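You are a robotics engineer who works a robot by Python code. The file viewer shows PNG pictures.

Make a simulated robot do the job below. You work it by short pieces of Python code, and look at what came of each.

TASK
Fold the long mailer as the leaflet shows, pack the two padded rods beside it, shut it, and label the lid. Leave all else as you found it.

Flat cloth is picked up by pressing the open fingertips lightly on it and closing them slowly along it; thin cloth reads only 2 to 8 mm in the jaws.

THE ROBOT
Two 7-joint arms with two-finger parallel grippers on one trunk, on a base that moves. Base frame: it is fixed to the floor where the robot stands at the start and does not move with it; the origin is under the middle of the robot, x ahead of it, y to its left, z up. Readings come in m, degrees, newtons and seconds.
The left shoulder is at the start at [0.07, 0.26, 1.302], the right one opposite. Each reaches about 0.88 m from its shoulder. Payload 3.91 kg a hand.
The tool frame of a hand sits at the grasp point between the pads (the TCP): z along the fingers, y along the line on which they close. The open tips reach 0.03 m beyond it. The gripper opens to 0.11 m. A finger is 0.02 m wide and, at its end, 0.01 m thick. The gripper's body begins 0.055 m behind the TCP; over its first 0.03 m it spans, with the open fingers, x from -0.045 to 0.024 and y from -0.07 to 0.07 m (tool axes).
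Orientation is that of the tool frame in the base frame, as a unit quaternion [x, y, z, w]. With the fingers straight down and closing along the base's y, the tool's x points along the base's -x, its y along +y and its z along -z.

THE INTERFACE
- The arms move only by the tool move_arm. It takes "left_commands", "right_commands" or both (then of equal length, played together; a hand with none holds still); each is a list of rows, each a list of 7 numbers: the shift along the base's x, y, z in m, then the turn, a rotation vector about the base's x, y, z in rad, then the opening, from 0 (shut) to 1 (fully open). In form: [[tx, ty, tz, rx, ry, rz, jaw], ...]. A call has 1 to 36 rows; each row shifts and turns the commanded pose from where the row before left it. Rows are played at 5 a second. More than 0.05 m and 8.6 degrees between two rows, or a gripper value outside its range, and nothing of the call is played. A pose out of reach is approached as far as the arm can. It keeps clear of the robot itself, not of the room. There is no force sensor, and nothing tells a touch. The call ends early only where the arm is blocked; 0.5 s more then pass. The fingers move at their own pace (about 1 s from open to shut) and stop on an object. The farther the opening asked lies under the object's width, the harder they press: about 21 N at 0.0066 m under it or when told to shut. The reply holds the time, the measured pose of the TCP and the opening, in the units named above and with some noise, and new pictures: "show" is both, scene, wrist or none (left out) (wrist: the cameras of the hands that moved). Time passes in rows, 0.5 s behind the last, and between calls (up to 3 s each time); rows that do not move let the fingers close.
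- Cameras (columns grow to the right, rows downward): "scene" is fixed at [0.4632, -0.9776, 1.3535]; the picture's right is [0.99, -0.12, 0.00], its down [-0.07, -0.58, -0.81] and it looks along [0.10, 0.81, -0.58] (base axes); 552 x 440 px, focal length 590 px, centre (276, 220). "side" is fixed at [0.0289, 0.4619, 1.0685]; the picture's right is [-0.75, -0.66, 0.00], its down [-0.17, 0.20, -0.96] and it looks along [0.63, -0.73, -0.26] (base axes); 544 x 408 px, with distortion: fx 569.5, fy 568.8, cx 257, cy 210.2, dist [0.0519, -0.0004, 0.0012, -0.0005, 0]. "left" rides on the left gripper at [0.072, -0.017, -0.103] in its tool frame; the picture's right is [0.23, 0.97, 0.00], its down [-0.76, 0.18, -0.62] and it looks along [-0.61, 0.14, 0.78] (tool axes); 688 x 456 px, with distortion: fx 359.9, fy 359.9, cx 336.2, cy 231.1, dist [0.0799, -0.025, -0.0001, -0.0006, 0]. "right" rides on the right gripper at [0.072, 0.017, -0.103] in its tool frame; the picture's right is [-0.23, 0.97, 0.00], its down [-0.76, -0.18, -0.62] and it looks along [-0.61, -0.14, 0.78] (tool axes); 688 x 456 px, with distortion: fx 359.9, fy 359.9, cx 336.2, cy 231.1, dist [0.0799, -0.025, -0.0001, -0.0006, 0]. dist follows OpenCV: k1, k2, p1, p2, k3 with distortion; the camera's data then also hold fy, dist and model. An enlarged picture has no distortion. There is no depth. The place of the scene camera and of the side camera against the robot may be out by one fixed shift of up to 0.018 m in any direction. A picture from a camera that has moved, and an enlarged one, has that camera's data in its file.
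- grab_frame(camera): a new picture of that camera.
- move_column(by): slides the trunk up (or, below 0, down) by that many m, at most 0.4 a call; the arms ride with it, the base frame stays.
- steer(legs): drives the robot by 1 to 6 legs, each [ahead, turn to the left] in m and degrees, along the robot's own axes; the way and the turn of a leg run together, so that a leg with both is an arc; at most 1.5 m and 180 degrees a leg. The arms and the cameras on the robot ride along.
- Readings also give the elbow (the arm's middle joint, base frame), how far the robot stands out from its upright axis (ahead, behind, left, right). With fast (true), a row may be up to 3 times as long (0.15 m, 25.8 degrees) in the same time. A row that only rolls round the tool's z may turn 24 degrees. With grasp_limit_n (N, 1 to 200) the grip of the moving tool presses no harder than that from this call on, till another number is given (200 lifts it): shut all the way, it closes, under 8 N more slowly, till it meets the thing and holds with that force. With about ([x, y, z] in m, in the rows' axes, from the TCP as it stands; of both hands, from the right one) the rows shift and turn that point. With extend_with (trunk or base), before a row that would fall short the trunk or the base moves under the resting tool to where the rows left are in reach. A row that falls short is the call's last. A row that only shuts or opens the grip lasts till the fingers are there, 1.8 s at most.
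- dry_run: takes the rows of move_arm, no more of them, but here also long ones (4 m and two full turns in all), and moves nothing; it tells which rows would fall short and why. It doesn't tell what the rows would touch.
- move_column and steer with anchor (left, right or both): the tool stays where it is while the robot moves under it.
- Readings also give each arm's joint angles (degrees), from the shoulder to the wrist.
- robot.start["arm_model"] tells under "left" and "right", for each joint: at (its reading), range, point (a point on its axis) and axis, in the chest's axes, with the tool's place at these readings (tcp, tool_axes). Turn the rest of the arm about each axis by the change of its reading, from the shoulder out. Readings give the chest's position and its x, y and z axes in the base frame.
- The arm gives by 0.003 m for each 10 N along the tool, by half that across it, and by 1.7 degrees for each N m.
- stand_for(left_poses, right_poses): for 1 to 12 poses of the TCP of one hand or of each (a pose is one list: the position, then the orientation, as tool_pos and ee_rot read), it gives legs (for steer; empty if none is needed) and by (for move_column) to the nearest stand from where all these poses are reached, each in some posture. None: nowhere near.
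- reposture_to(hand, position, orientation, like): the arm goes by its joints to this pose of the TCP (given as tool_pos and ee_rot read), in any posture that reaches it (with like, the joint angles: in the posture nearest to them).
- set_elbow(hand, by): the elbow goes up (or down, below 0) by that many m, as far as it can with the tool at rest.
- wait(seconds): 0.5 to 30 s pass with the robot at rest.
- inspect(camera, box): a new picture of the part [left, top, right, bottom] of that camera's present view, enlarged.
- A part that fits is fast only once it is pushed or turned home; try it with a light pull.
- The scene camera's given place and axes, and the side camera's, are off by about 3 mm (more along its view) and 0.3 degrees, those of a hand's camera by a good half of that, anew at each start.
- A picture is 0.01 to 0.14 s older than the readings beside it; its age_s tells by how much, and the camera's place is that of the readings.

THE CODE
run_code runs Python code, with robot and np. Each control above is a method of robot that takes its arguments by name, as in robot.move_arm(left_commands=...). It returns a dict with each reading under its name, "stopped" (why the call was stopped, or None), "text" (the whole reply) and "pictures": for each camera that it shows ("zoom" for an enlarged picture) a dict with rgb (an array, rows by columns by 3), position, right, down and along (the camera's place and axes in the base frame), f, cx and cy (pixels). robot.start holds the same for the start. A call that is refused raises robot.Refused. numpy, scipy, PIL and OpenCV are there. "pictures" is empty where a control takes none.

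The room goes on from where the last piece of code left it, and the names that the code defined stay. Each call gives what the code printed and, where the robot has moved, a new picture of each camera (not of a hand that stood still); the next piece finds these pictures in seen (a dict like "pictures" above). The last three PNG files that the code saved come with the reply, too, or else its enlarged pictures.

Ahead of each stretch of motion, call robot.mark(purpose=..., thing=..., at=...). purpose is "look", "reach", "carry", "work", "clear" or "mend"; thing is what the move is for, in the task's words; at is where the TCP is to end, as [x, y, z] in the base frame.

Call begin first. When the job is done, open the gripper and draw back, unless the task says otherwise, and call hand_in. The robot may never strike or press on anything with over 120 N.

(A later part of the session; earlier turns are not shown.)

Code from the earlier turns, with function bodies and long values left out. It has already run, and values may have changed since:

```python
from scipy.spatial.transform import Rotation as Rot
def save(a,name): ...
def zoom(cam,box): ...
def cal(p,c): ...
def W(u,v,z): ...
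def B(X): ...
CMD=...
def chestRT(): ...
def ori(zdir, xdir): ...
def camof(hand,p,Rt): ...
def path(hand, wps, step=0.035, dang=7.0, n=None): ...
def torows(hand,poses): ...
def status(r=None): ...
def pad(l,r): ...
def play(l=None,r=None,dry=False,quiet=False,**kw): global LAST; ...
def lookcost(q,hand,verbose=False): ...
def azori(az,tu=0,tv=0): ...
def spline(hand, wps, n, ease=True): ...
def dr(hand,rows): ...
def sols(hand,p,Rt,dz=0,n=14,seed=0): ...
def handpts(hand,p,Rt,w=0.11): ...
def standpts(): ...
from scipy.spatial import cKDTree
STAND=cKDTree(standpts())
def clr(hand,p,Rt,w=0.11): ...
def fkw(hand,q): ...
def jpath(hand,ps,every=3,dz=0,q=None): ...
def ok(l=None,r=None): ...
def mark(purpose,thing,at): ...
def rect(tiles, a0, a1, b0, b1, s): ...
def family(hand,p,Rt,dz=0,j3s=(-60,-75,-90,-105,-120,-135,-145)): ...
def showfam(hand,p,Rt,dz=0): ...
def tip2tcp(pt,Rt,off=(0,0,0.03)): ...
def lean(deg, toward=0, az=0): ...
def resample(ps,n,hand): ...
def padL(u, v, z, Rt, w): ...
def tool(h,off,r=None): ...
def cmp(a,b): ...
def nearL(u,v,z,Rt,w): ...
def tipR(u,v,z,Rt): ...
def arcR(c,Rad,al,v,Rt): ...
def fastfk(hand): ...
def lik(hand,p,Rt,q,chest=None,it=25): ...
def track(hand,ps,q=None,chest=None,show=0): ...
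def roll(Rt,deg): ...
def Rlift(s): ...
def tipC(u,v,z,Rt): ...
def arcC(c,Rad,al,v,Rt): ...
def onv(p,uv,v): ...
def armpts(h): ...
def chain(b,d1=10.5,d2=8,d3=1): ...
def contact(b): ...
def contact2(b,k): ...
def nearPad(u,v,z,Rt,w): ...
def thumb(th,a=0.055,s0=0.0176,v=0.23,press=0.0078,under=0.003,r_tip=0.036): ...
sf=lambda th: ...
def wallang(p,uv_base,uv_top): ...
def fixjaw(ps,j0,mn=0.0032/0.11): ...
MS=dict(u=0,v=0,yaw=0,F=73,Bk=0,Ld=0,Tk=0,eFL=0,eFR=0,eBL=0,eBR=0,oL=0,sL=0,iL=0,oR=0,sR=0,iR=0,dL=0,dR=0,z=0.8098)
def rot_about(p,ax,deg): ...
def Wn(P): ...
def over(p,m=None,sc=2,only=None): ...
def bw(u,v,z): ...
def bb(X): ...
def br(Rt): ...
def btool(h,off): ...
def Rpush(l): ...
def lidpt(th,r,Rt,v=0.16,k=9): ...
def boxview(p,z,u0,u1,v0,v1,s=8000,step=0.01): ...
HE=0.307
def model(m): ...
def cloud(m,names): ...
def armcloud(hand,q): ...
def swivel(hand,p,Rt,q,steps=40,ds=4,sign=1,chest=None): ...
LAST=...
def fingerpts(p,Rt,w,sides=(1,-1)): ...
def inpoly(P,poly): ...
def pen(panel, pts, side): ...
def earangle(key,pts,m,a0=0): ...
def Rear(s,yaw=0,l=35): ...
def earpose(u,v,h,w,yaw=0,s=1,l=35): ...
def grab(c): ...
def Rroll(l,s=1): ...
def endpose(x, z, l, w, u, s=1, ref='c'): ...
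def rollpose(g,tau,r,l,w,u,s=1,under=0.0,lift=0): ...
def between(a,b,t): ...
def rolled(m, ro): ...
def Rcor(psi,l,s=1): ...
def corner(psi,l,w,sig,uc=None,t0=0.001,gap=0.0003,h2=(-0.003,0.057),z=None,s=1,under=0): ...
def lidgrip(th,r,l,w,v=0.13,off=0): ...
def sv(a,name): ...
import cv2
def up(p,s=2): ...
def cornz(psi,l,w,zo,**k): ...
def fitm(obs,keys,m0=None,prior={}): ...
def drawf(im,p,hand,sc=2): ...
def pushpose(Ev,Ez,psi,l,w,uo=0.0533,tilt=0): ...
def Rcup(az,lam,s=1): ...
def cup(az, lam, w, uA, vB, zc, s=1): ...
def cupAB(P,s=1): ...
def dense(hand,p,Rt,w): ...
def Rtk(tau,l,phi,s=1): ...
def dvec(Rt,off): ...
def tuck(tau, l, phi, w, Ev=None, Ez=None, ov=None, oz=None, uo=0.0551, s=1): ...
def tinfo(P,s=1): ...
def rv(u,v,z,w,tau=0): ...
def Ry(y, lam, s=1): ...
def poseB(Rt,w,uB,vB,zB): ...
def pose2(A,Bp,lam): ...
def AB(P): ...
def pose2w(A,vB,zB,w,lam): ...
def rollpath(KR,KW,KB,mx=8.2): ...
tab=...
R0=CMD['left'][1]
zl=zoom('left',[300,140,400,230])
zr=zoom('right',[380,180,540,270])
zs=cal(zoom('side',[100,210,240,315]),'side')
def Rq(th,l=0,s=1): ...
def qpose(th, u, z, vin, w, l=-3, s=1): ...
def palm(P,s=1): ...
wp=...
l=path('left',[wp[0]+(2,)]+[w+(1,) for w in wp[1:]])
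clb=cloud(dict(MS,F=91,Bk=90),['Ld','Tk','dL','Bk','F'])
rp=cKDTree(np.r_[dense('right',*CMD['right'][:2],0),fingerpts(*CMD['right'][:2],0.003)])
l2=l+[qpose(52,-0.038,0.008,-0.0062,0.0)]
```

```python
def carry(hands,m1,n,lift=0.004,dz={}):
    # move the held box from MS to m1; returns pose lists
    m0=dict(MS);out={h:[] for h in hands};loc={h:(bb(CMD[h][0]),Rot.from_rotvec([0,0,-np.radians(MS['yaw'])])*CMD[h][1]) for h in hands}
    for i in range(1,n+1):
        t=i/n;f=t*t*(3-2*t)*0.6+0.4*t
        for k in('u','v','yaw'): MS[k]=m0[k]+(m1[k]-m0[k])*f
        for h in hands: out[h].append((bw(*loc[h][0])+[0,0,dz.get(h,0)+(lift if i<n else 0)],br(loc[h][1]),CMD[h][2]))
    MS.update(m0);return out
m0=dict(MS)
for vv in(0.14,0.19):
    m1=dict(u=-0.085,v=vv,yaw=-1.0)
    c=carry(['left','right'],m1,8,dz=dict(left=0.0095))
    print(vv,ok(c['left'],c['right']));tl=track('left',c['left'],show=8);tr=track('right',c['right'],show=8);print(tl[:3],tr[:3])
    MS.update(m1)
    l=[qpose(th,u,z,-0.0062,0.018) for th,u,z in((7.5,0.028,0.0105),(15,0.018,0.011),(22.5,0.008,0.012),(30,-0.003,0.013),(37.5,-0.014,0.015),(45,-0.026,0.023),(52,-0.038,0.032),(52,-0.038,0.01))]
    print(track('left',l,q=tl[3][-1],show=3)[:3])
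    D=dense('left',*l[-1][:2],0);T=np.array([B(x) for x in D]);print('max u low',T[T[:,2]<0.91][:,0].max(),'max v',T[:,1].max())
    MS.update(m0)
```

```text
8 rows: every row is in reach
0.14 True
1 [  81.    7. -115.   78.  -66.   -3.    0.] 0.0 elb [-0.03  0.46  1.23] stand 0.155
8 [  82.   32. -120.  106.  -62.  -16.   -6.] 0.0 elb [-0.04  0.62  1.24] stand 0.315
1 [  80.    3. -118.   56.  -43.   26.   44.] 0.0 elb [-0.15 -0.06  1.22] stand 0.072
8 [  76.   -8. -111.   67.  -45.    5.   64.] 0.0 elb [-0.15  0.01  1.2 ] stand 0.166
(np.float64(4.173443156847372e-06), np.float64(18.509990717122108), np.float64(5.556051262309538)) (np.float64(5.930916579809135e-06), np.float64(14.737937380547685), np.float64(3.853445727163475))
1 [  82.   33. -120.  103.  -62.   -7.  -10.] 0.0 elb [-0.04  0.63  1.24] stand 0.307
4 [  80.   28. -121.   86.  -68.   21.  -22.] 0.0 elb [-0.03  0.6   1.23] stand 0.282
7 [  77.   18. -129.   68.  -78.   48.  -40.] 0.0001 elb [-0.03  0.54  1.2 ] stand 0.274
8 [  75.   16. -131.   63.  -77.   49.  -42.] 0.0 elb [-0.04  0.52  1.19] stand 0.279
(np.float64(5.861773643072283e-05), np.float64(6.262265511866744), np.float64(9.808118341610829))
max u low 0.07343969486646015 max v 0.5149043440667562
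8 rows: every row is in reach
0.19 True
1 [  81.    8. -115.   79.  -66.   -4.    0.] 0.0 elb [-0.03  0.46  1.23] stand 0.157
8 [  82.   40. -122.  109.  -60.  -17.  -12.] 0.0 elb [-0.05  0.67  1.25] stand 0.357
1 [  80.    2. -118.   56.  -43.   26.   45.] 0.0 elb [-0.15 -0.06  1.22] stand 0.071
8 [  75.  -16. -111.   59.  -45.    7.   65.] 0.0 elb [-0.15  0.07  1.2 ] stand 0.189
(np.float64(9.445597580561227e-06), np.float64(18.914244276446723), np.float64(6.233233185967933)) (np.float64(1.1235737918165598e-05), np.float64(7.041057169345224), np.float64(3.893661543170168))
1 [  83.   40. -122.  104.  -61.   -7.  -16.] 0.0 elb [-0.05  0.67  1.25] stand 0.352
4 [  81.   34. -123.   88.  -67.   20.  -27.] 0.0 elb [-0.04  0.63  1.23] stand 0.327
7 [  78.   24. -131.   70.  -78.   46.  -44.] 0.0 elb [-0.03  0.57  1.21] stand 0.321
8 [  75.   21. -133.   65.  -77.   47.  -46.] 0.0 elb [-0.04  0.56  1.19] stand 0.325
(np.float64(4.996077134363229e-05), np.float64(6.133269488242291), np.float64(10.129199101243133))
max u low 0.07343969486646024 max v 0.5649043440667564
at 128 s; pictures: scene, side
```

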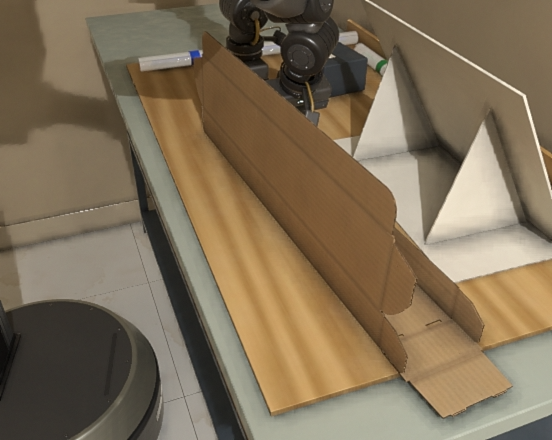

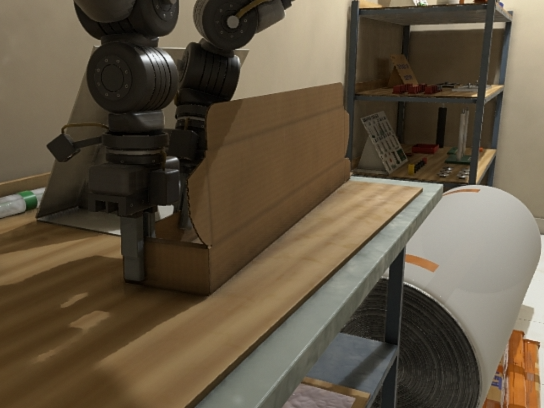

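```python
m1=dict(u=-0.085,v=0.19,yaw=-1.0)
c=carry(['left','right'],m1,10,lift=0.003,dz=dict(left=0.0092))
ev=bw(0,1,0)-bw(0,0,0)
c['right']=[(p-0.004*ev,R,j) for p,R,j in c['right']]
first={h:[(CMD[h][0]+([0,0,0.0105] if h=='left' else np.array([0,0,0.001])-0.004*ev),CMD[h][1],CMD[h][2])] for h in c}
l=first['left']+c['left'];r=first['right']+c['right']
assert ok(l,r)
mark('carry','long mailer: to the middle of the bench',l[-1][0])
o=play(l,r)
MS.update(m1);MS.update(sL=63,iL=117)
ps=grab('scene');pl=grab('left');pr=grab('right')
save(over(ps,MS),'a.png');save(drawf(over(pl,MS),pl,'left'),'b.png');save(over(pr,MS),'c.png')
print('tip',np.round(btool('left',[0,0,0.03])-[0,HE,0.8098],4),np.round(btool('right',[0,0,0.03])-[0,HE,0.8098],4))
```

```text
11 rows: every row is in reach
left box [-0.0462  0.4941  0.848 ] err(mm,box) [-1.5  1.4  0.1] rot [-1.5 -0.2  0.5] w 0.0084 q [82.4, 40.7, -122.5, 109.3, -58.2, -17.9, -12.1] elb [-0.0557  0.6767  1.2446]
right box [-0.0273  0.3538  0.8645] err(mm,box) [-1.   0.2  0.5] rot [-0.4  0.1  0.1] w 0.0026 q [74.5, -15.3, -110.9, 59.8, -46.0, 6.0, 64.9] elb [-0.1493  0.0609  1.1964]
t 130.2 stopped None chest [0.0003, 0.0009, 1.3036]
tip [ 0.0336 -0.0009  0.0082] [ 0.0547 -0.1297  0.0274]
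at 130 s; pictures: scene, right, left, side, a.png, b.png, c.png
```

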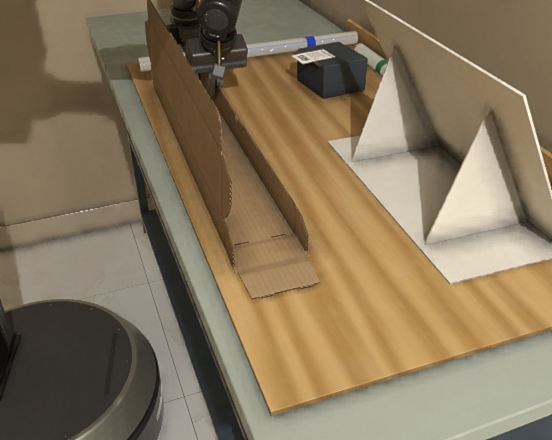

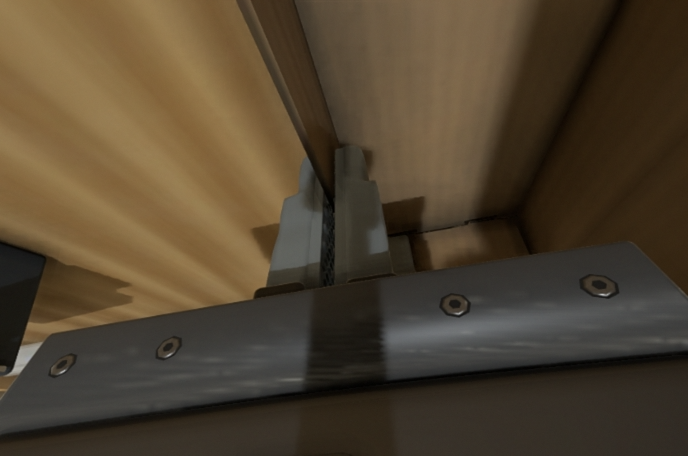

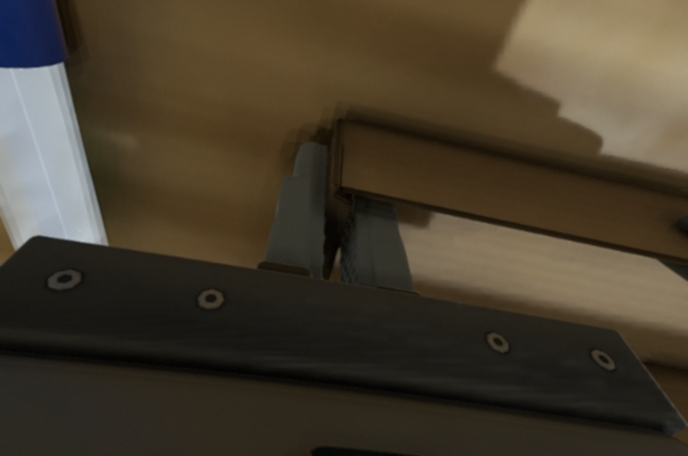

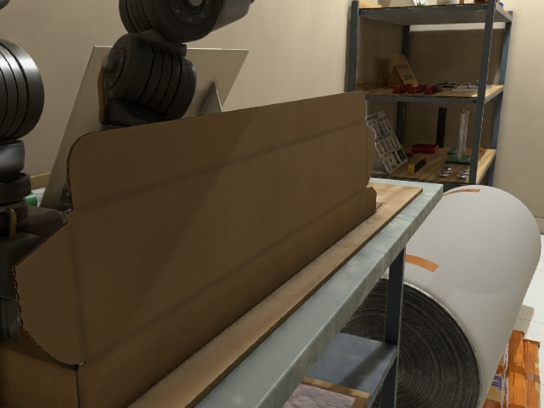

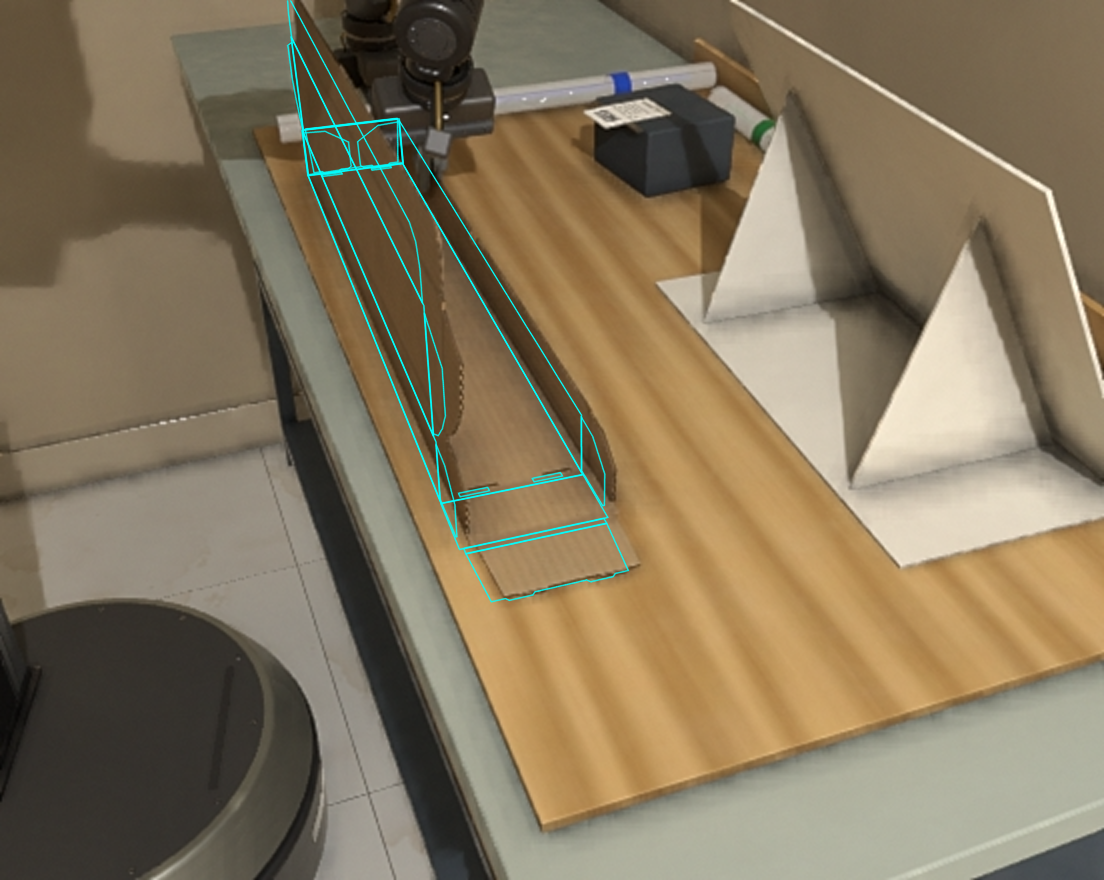

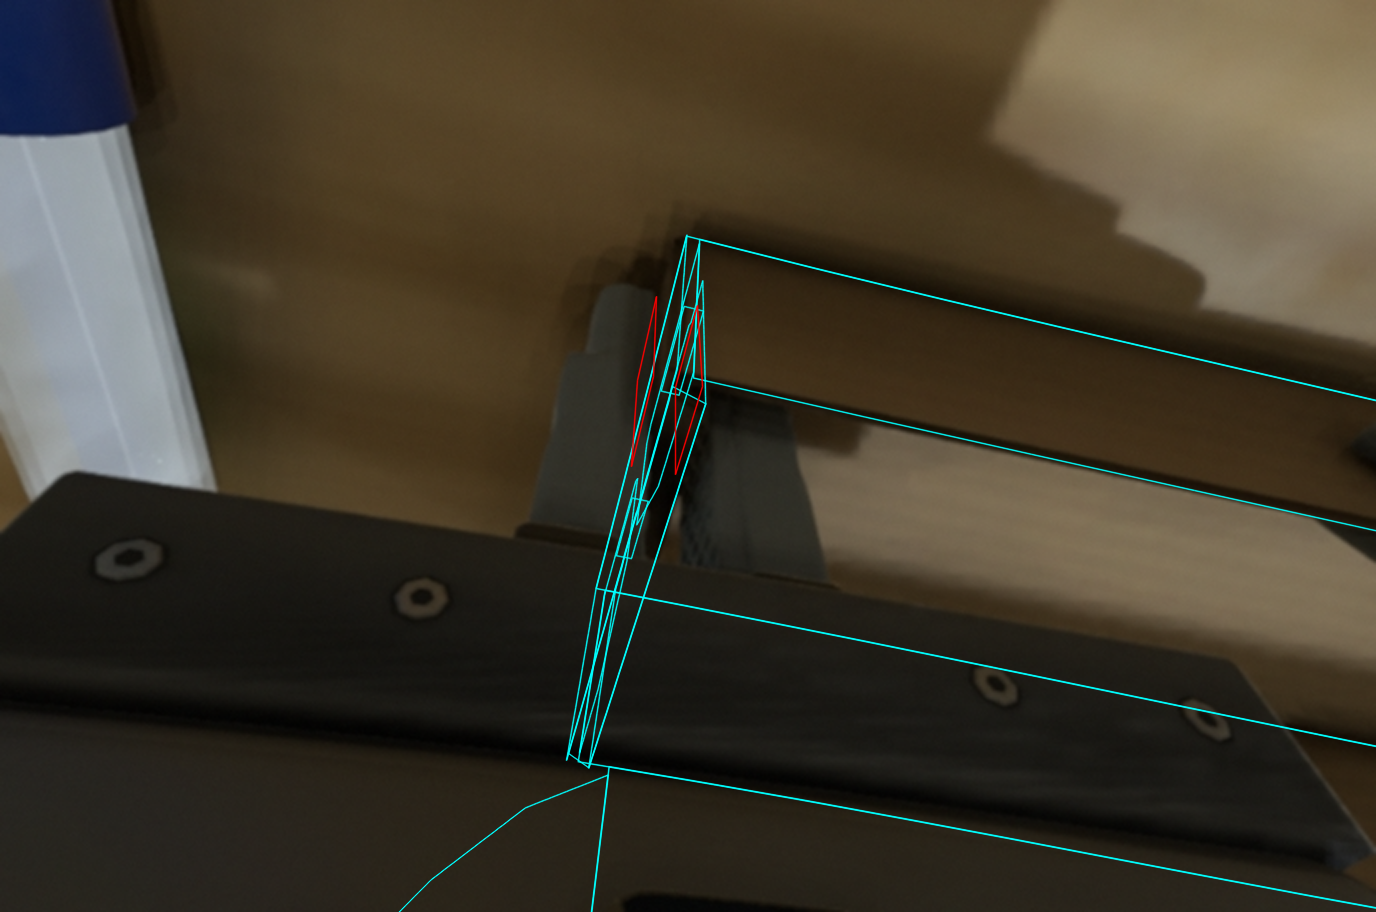

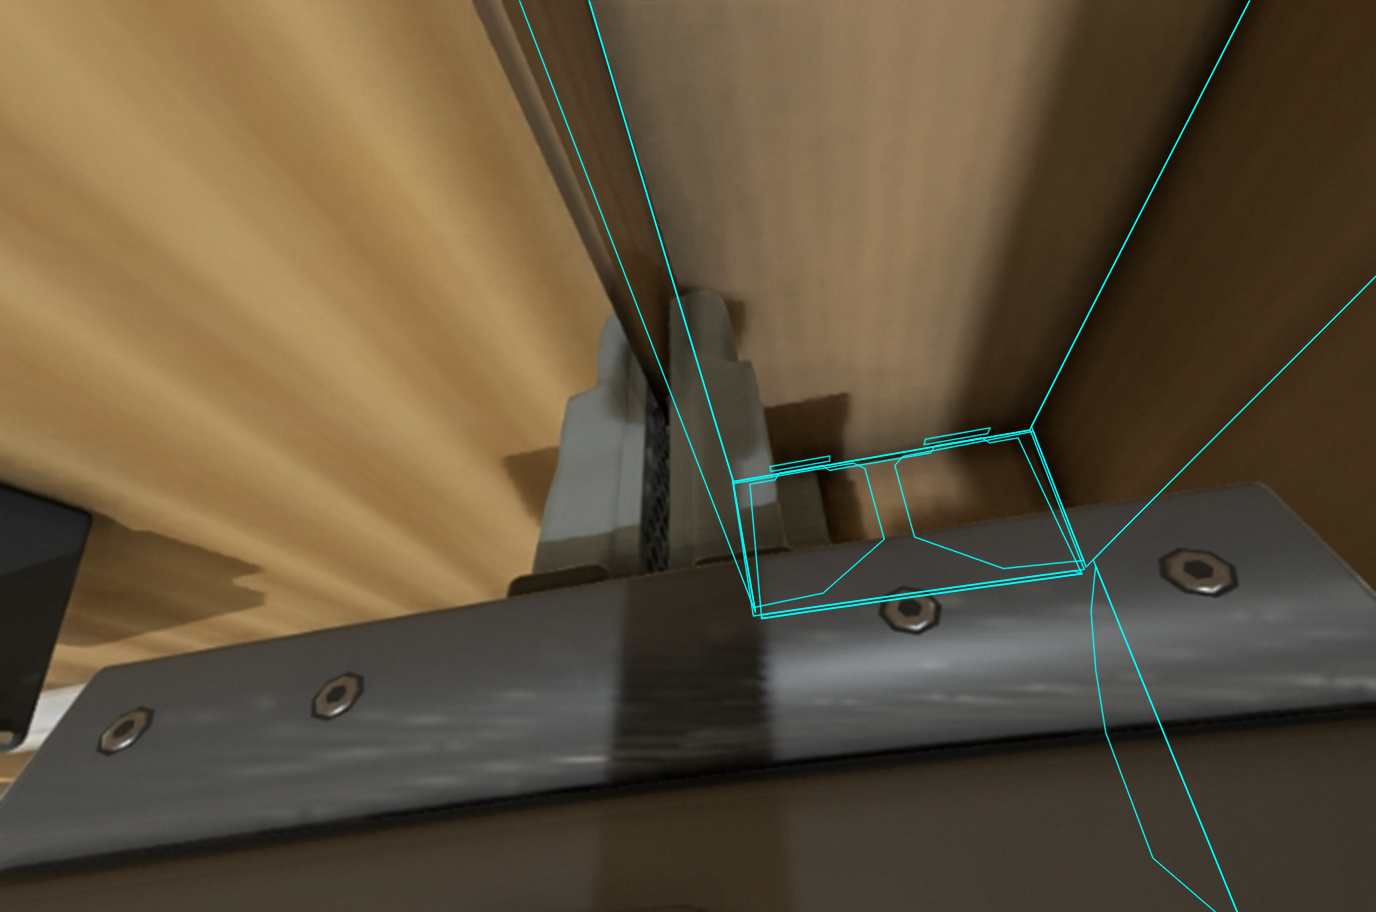

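```python
status()
ps_=grab('scene');pd_=grab('side');pl_=grab('left');pr_=grab('right')
save(np.vstack([np.hstack([up(ps_,1.5)[:600,:816],up(pd_,1.5)[:600,:816]])]),'a.png')
save(up(pl_,1.6),'b.png');save(up(pr_,1.6),'c.png')
```

```text
left box [-0.0462  0.4941  0.848 ] err(mm,box) [-1.5  1.4  0.1] rot [-1.5 -0.2  0.5] w 0.0084 q [82.4, 40.7, -122.5, 109.3, -58.2, -17.9, -12.1] elb [-0.0557  0.6767  1.2446]
right box [-0.0273  0.3538  0.8645] err(mm,box) [-1.   0.2  0.5] rot [-0.4  0.1  0.1] w 0.0026 q [74.5, -15.3, -110.9, 59.8, -46.0, 6.0, 64.9] elb [-0.1493  0.0609  1.1964]
t 130.2 stopped None chest [0.0003, 0.0009, 1.3036]
at 130 s; pictures: a.png, b.png, c.png
```

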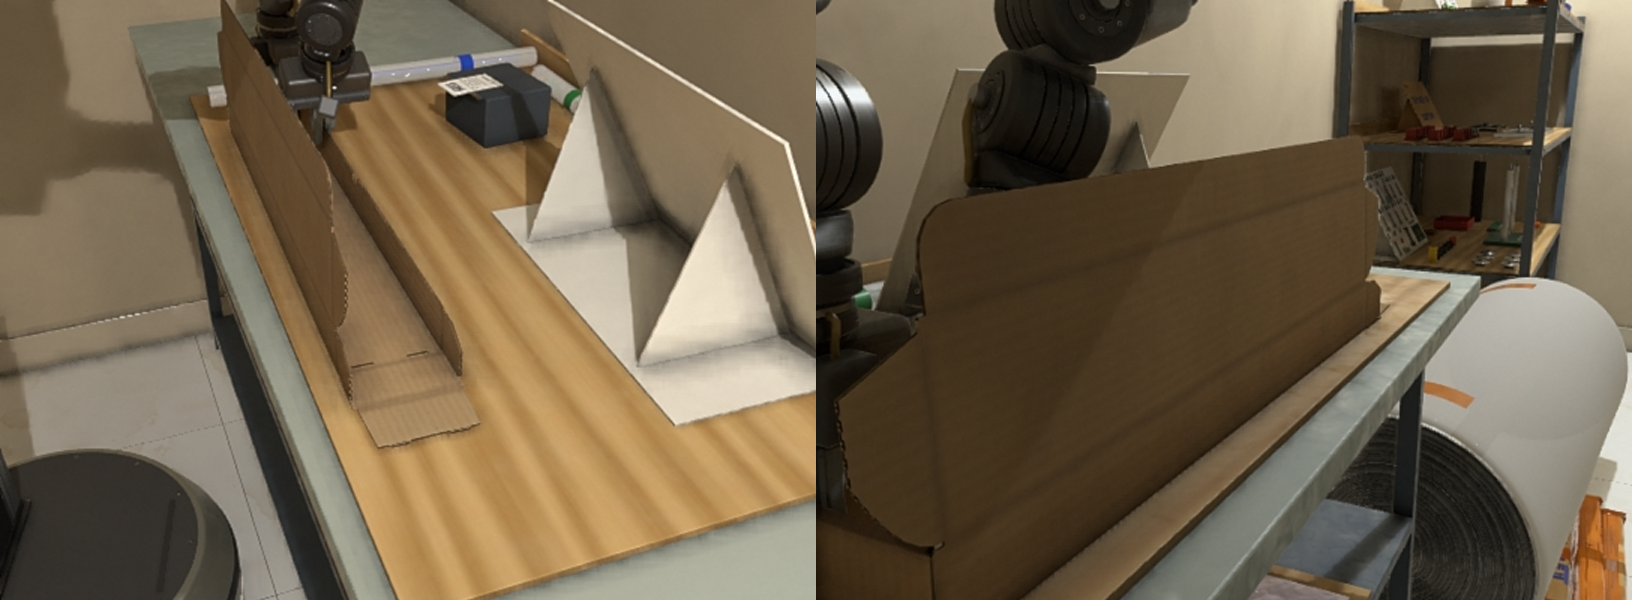

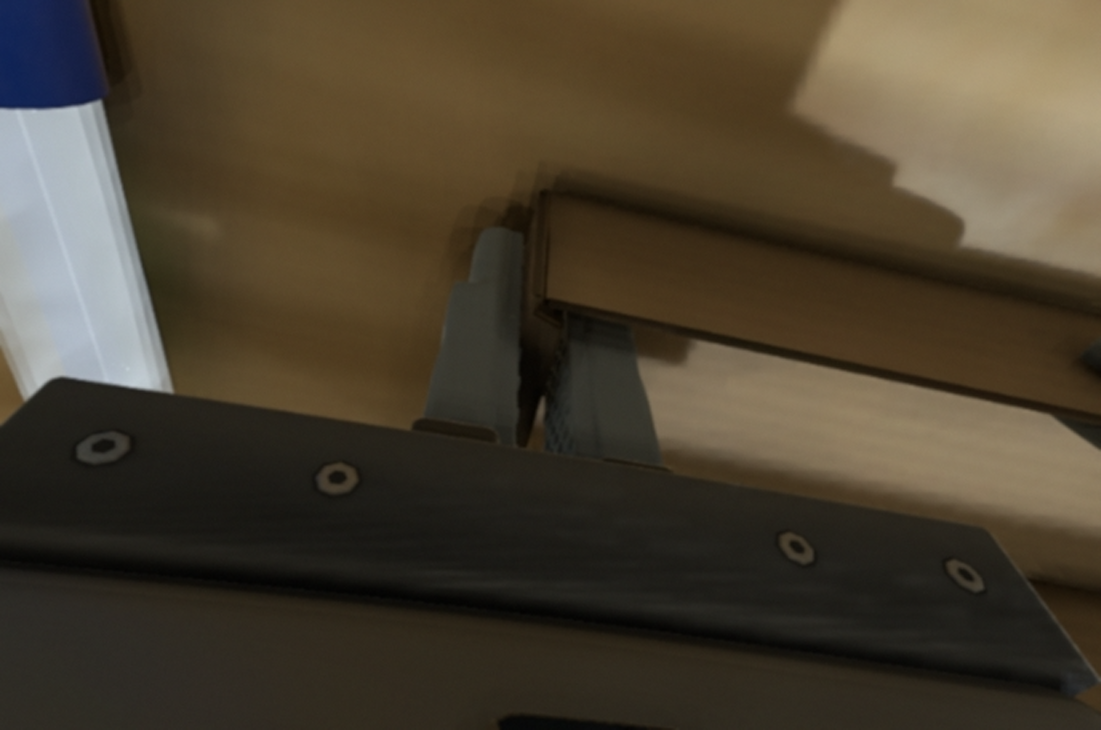

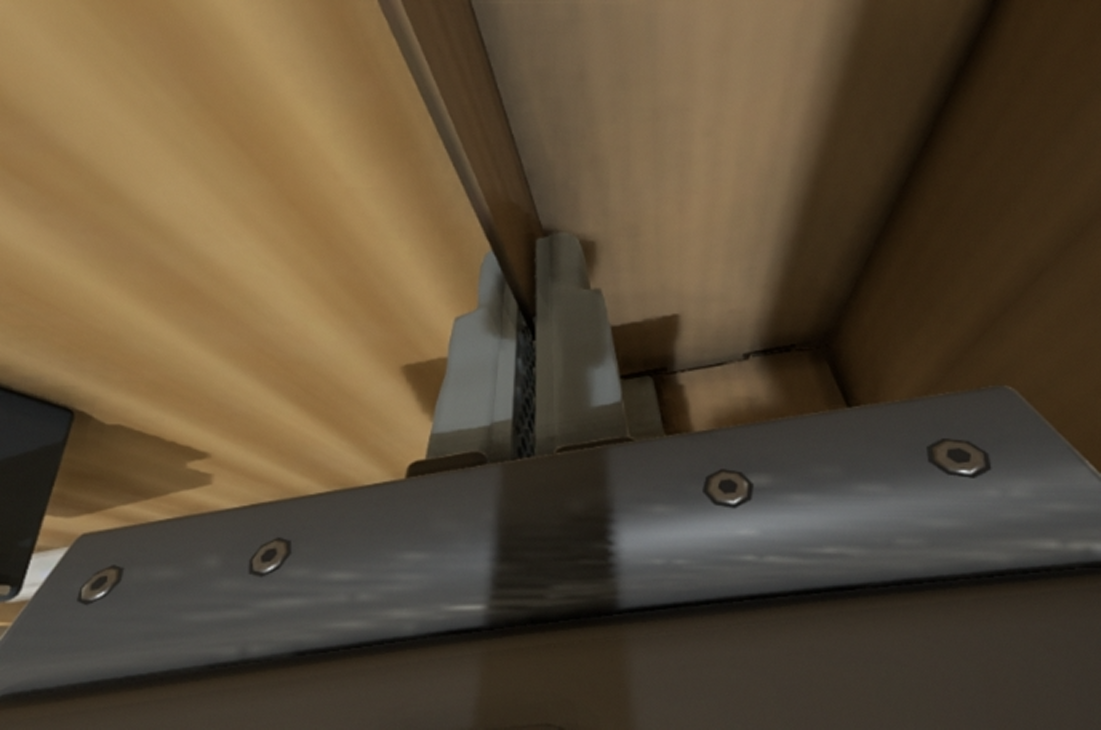

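```python
w=LAST['left_gripper_width']
for k in(1,-1): print(np.round(btool('left',[0,k*w/2,0.03])-[0,HE,0.8098],4),np.round(btool('left',[0,k*w/2,-0.015])-[0,HE,0.8098],4))
zs=cal(zoom('scene',[215,210,345,314]),'scene');zr=zoom('right',[370,180,560,306]);zl=zoom('left',[270,90,460,216])
print(zs['rgb'].shape,zr['rgb'].shape)
save(np.hstack([up(zs,1.5),over(zs,MS,1.5)]),'a.png');save(np.hstack([up(zr,1.2),over(zr,MS,1.2,['slot','iL','bot'])]),'b.png');save(np.hstack([up(zl,1.2),over(zl,MS,1.2,['F','oL','sL'])]),'c.png')
```

```text
[ 0.0337 -0.0051  0.008 ] [ 0.0335 -0.0071  0.053 ]
[0.0336 0.0032 0.0084] [0.0334 0.0013 0.0534]
(440, 552, 3) (452, 688, 3)
at 130 s; pictures: a.png, b.png, c.png
```

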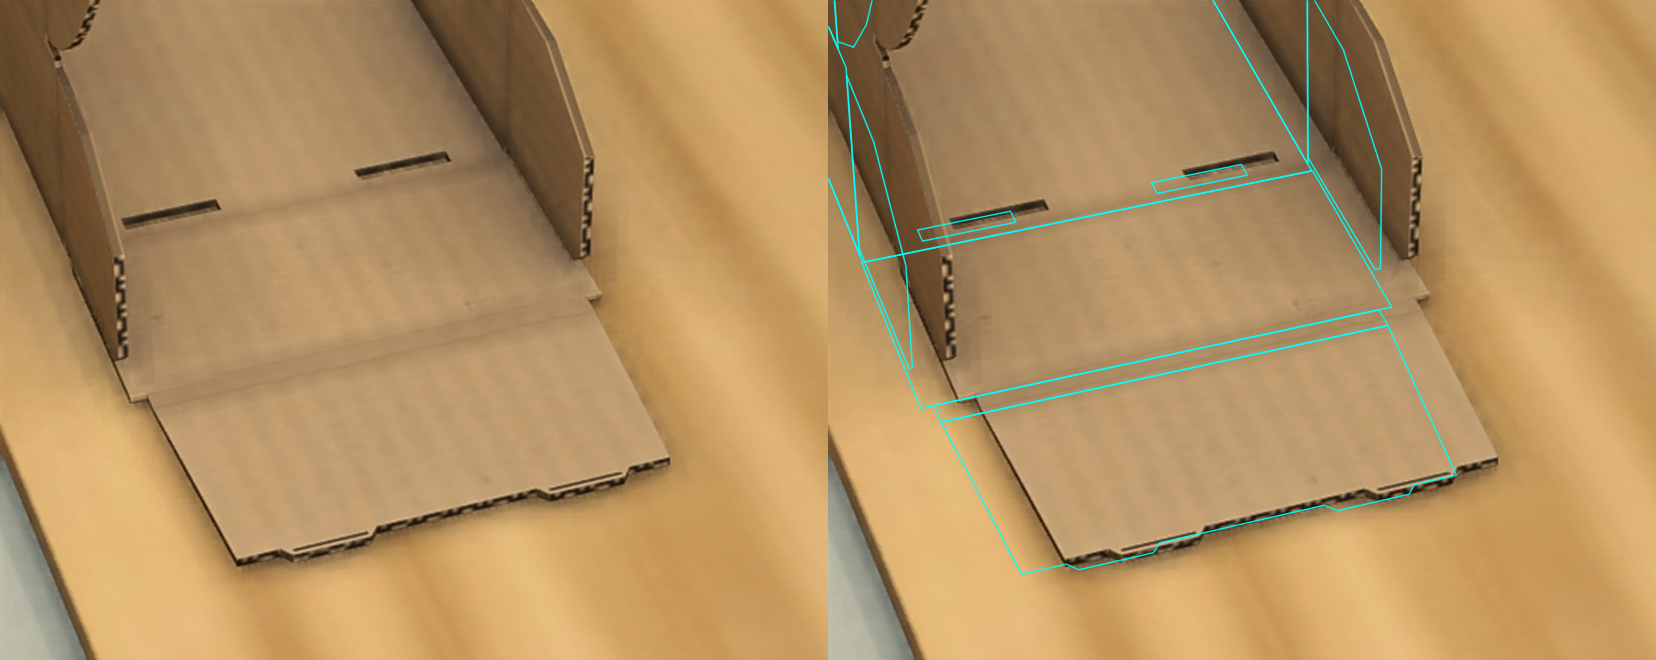

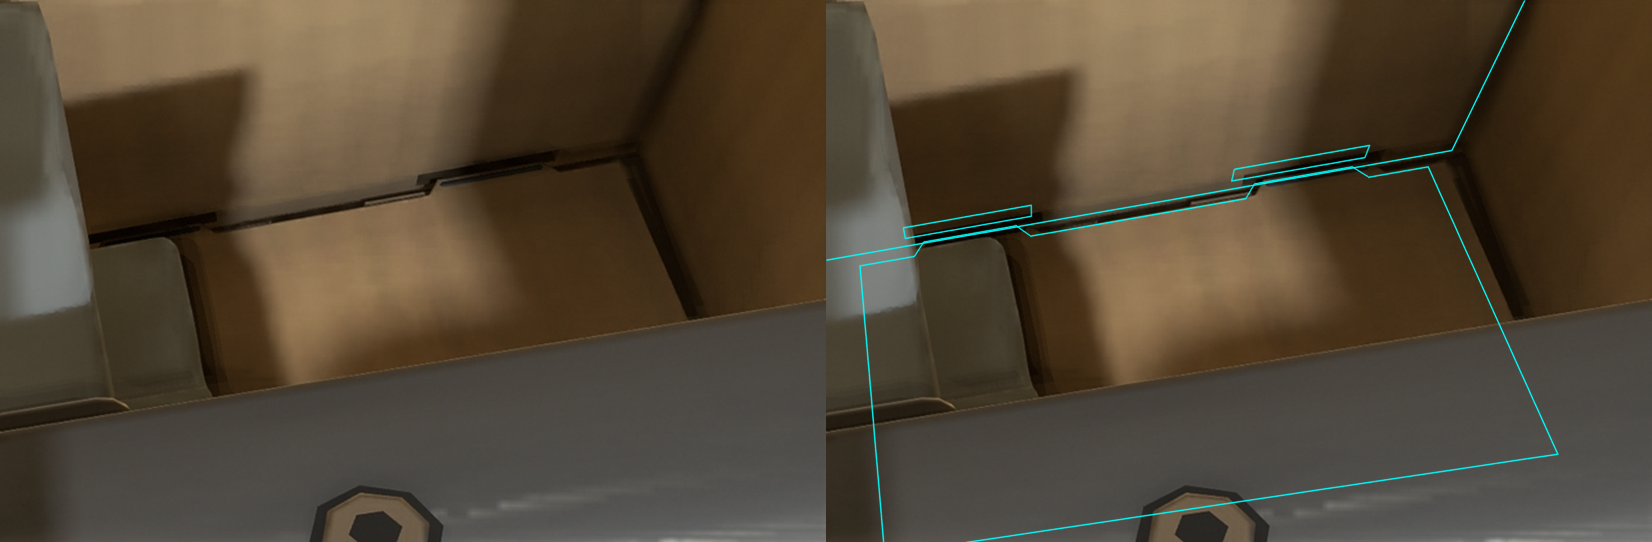

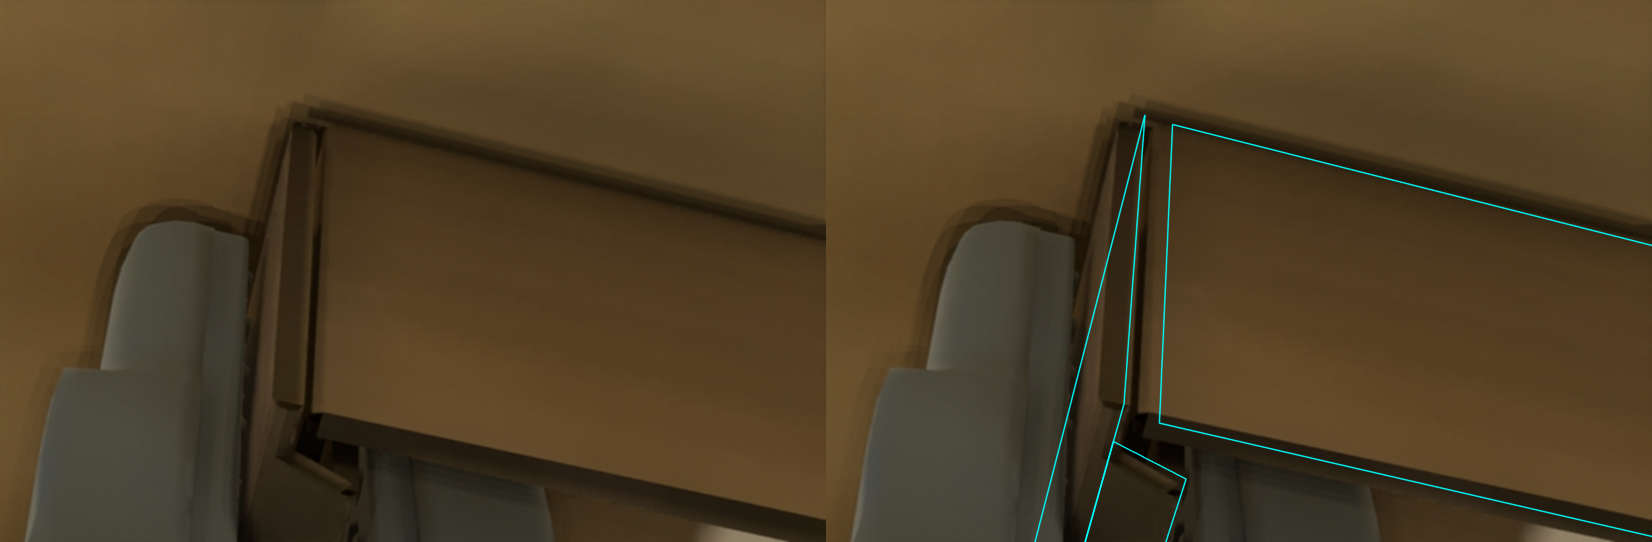

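```python
c=lambda x,y,s:((x+0.5)/s-0.5,(y+0.5)/s-0.5)
obs=[(zs,c(355,170,1.5),'slotR1',0,0.0013),(zs,c(446,152,1.5),'slotR1',1,0.0013),(zs,c(216,200,1.5),'slotR-1',0,0.0013),(zs,c(121,219,1.5),'slotR-1',1,0.0013),
(zs,c(669,458,1.5),'iR',2,0.0013),(zs,c(238,559,1.5),'iR',11,0.0013),
(zr,c(216,212,1.2),'slotL1',0,0.0013),(zr,c(419,175,1.2),'slotL-1',0,0.0013),(zr,c(557,150,1.2),'slotL-1',1,0.0013),
(zl,c(289,404,1.2),'oL',2),(zl,c(303,124,1.2),'oL',1)]
f_=fitm(obs,['u','v','yaw','oL'])
f2=fitm(obs[:6],['u','v'],dict(MS,**f_));f3=fitm(obs[6:9],['u','v'],dict(MS,**f_));f4=fitm(obs[9:],['u','v','oL'],dict(MS,**f_))
```

```text
{'u': -0.0816, 'v': 0.1901, 'yaw': -0.126, 'oL': 90.5562} res [0.1 0.6 0.3 0.4 0.2 0.3 0.4 0.3 0.5 1.  0.2]
{'u': -0.0817, 'v': 0.19} res [0.  0.5 0.2 0.4 0.1 0.4]
{'u': -0.0821, 'v': 0.1906} res [0.  0.1 0.2]
{'u': -0.081, 'v': 0.1903, 'oL': 90.7519} res [0.5 0.4]
at 130 s; pictures: none, as the robot has not moved
```

```python
MS.update(u=-0.0816,v=0.1903,yaw=-0.13)
w=LAST['left_gripper_width']
for k in(1,-1): print(np.round(btool('left',[0,k*w/2,0.03])-[0,HE,0.8098],4),np.round(btool('left',[0,k*w/2,-0.015])-[0,HE,0.8098],4))
print('cmd',np.round(bb(CMD['left'][0]+CMD['left'][1].apply([0,0,0.03]))-[0,HE,0.8098],4),dvec(CMD['left'][1],[0,0,1]),dvec(CMD['left'][1],[1,0,0]))
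print('right',np.round(btool('right',[0,0,0.03])-[0,HE,0.8098],4),'cmd',np.round(bb(CMD['right'][0]+CMD['right'][1].apply([0,0,0.03]))-[0,HE,0.8098],4),dvec(CMD['right'][1],[0,1,0]))
KQ=[(0,0.035,0.009),(7.5,0.028,0.0105),(15,0.018,0.011),(22.5,0.008,0.012),(30,-0.003,0.013),(37.5,-0.014,0.015),(45,-0.026,0.023),(52,-0.038,0.032)]
PQ=[qpose(th,u,z,-0.0052,0.016) for th,u,z in KQ]
RH=cKDTree(np.r_[dense('right',*CMD['right'][:2],0),fingerpts(*CMD['right'][:2],0.003)])
for P in PQ:
    fp=np.array([bb(x) for x in fingerpts(P[0],P[1],0.016)])-[0,HE,0.8098];inn=fp[fp[:,1]<-0.002]
    dF=np.min(np.maximum(0.0525-inn[:,0],inn[:,2]-0.052))
    print(palm(P),'front wall',round(dF,4),'umin',round(inn[:,0].min(),4),'zmin',round(fp[:,2].min(),4),'right hand',round(RH.query(dense('left',P[0],P[1],0))[0].min(),3))
print(track('left',PQ,show=1)[:3]);ok(PQ)
```

```text
[ 0.0348 -0.006   0.008 ] [ 0.0346 -0.008   0.053 ]
[0.0349 0.0024 0.0084] [0.0347 0.0004 0.0534]
cmd [ 0.0362 -0.0024  0.0082] [ 0.0011  0.0697 -0.9976] [ 0.9999 -0.0152 -0.    ]
right [ 0.054  -0.1309  0.0274] cmd [ 0.055  -0.1309  0.027 ] [-0.9999  0.0106  0.    ]
[ 0.059  -0.0017  0.0943] front wall 0.0075 umin 0.025 zmin 0.0087 right hand 0.053
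[ 0.0629 -0.0017  0.0919] front wall 0.0081 umin 0.018 zmin 0.0089 right hand 0.053
[ 0.0633 -0.0017  0.0872] front wall 0.0106 umin 0.0083 zmin 0.0081 right hand 0.053
[ 0.0628 -0.0017  0.0816] front wall 0.0123 umin -0.0014 zmin 0.0079 right hand 0.052
[ 0.0604 -0.0017  0.0749] front wall 0.0144 umin -0.0118 zmin 0.0077 right hand 0.052
[ 0.057  -0.0017  0.0681] front wall 0.0157 umin -0.0221 zmin 0.0087 right hand 0.052
[ 0.0513 -0.0017  0.0663] front wall 0.0185 umin -0.0333 zmin 0.0157 right hand 0.052
[ 0.044  -0.0017  0.0656] front wall 0.0214 umin -0.0444 zmin 0.0239 right hand 0.052
1 [  83.   41. -123.  109.  -59.  -18.  -12.] 0.0 elb [-0.06  0.68  1.25] stand 0.363
2 [  83.   40. -122.  105.  -60.   -8.  -15.] 0.0 elb [-0.05  0.67  1.25] stand 0.354
3 [  83.   38. -122.  100.  -62.    2.  -18.] 0.0 elb [-0.05  0.66  1.25] stand 0.345
4 [  82.   36. -122.   95.  -64.   11.  -21.] 0.0 elb [-0.04  0.65  1.24] stand 0.336
5 [  81.   34. -123.   89.  -66.   20.  -25.] 0.0 elb [-0.04  0.64  1.24] stand 0.33
6 [  80.   31. -125.   82.  -69.   29.  -30.] 0.0 elb [-0.04  0.62  1.23] stand 0.326
7 [  79.   28. -127.   76.  -73.   37.  -36.] 0.0 elb [-0.03  0.6   1.22] stand 0.324
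8 [  78.   24. -131.   71.  -76.   46.  -42.] 0.0 elb [-0.03  0.58  1.21] stand 0.324
(np.float64(4.353975216045215e-05), np.float64(7.553416663244832), np.float64(10.103503638712816))
8 rows: every row is in reach
at 130 s; pictures: scene, side
```

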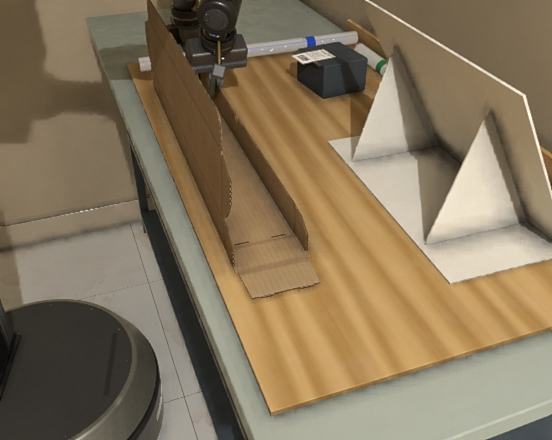

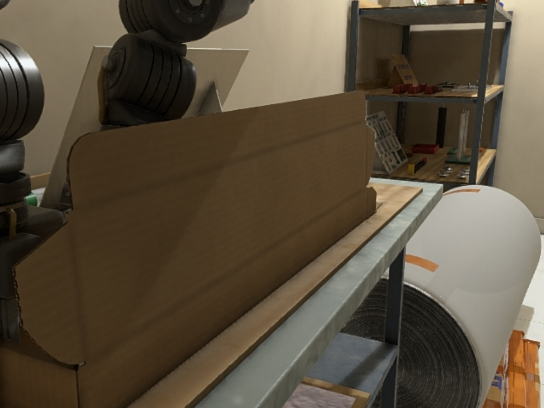

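```python
PQ=[qpose(th,u,z,-0.0068,0.015) for th,u,z in KQ]
pR=CMD['right'];r=[(pR[0]+[0,0,-0.0035],pR[1],pR[2])]
l=[(CMD['left'][0],CMD['left'][1],0)]+[PQ[0]]+PQ[1:3]
# open with the inner pad at rest: two rows
l=[PQ[0],PQ[0],PQ[1],PQ[2]]
mark('work','left end wall: bring the palm over its top',PQ[-1][0])
play(l,r)
zr=zoom('right',[370,180,560,306]);zl=zoom('left',[250,70,500,236])
save(np.hstack([up(zr,1.2)[:540],up(zl,1.2)[:540]]),'a.png')
```

```text
left box [-0.0569  0.4958  0.8515] err(mm,box) [-1.8 -0.5  1.4] rot [-0.2  0.2 -0.1] w 0.016 q [82.4, 38.5, -121.4, 99.9, -62.4, 1.9, -17.9] elb [-0.0512  0.6629  1.2455]
right box [-0.028   0.3544  0.8646] err(mm,box) [-1.7  0.8  4.1] rot [-0.3  0.   0.3] w 0.0026 q [74.4, -15.4, -111.0, 59.6, -45.8, 5.9, 64.8] elb [-0.1497  0.0622  1.1972]
t 131.5 stopped None chest [-0.0008, 0.0004, 1.3039]
at 132 s; pictures: scene, left, side, a.png
```

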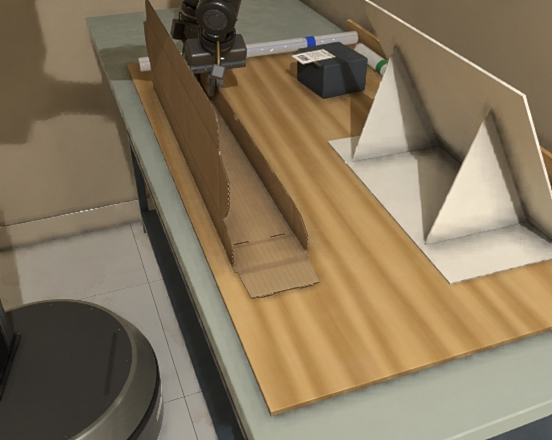

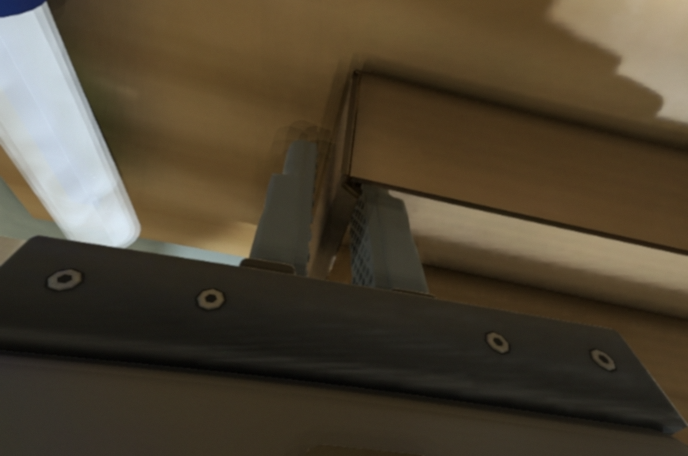

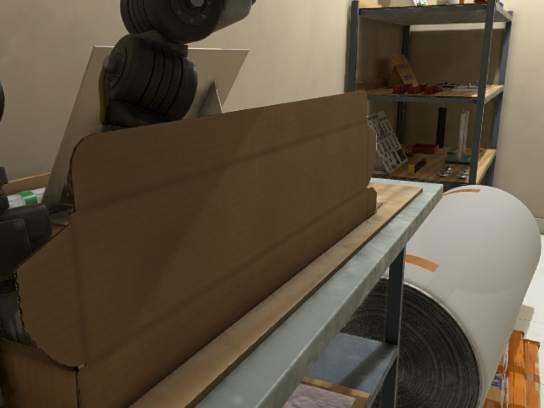

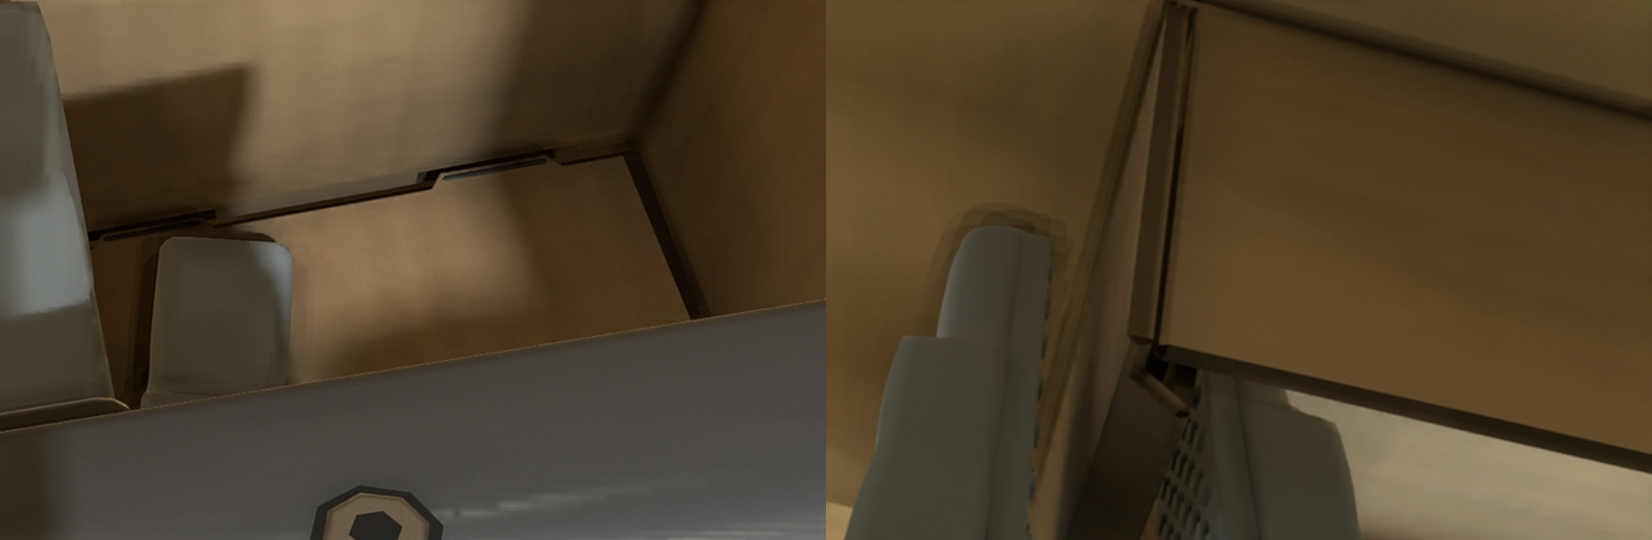

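```python
PQ=[qpose(th,u+0.001,z,-0.0064,0.015) for th,u,z in KQ]
play(PQ[3:])
zr=zoom('right',[370,180,560,306]);zl=zoom('left',[250,70,500,236])
save(np.hstack([up(zr,1.2)[:540],up(zl,1.2)[:540]]),'a.png')
print('palm',np.round(btool('left',[0.024,0,-0.055])-[0,HE,0.8098],4))
```

```text
left box [-0.0952  0.4955  0.8618] err(mm,box) [-1.2 -1.3  1.3] rot [-0.4  0.3  0.2] w 0.0161 q [77.4, 24.1, -129.8, 69.9, -77.9, 46.1, -43.0] elb [-0.035   0.5725  1.2063]
right box [-0.0285  0.3546  0.8646] err(mm,box) [-2.1  1.   4.1] rot [-0.1  0.   0.3] w 0.0026 q [74.3, -15.4, -110.9, 59.7, -45.7, 6.0, 64.7] elb [-0.1534  0.0596  1.1957]
t 133.1 stopped None chest [-0.001, 0.0004, 1.3039]
palm [ 0.0439 -0.0044  0.0666]
at 133 s; pictures: scene, left, side, a.png
```

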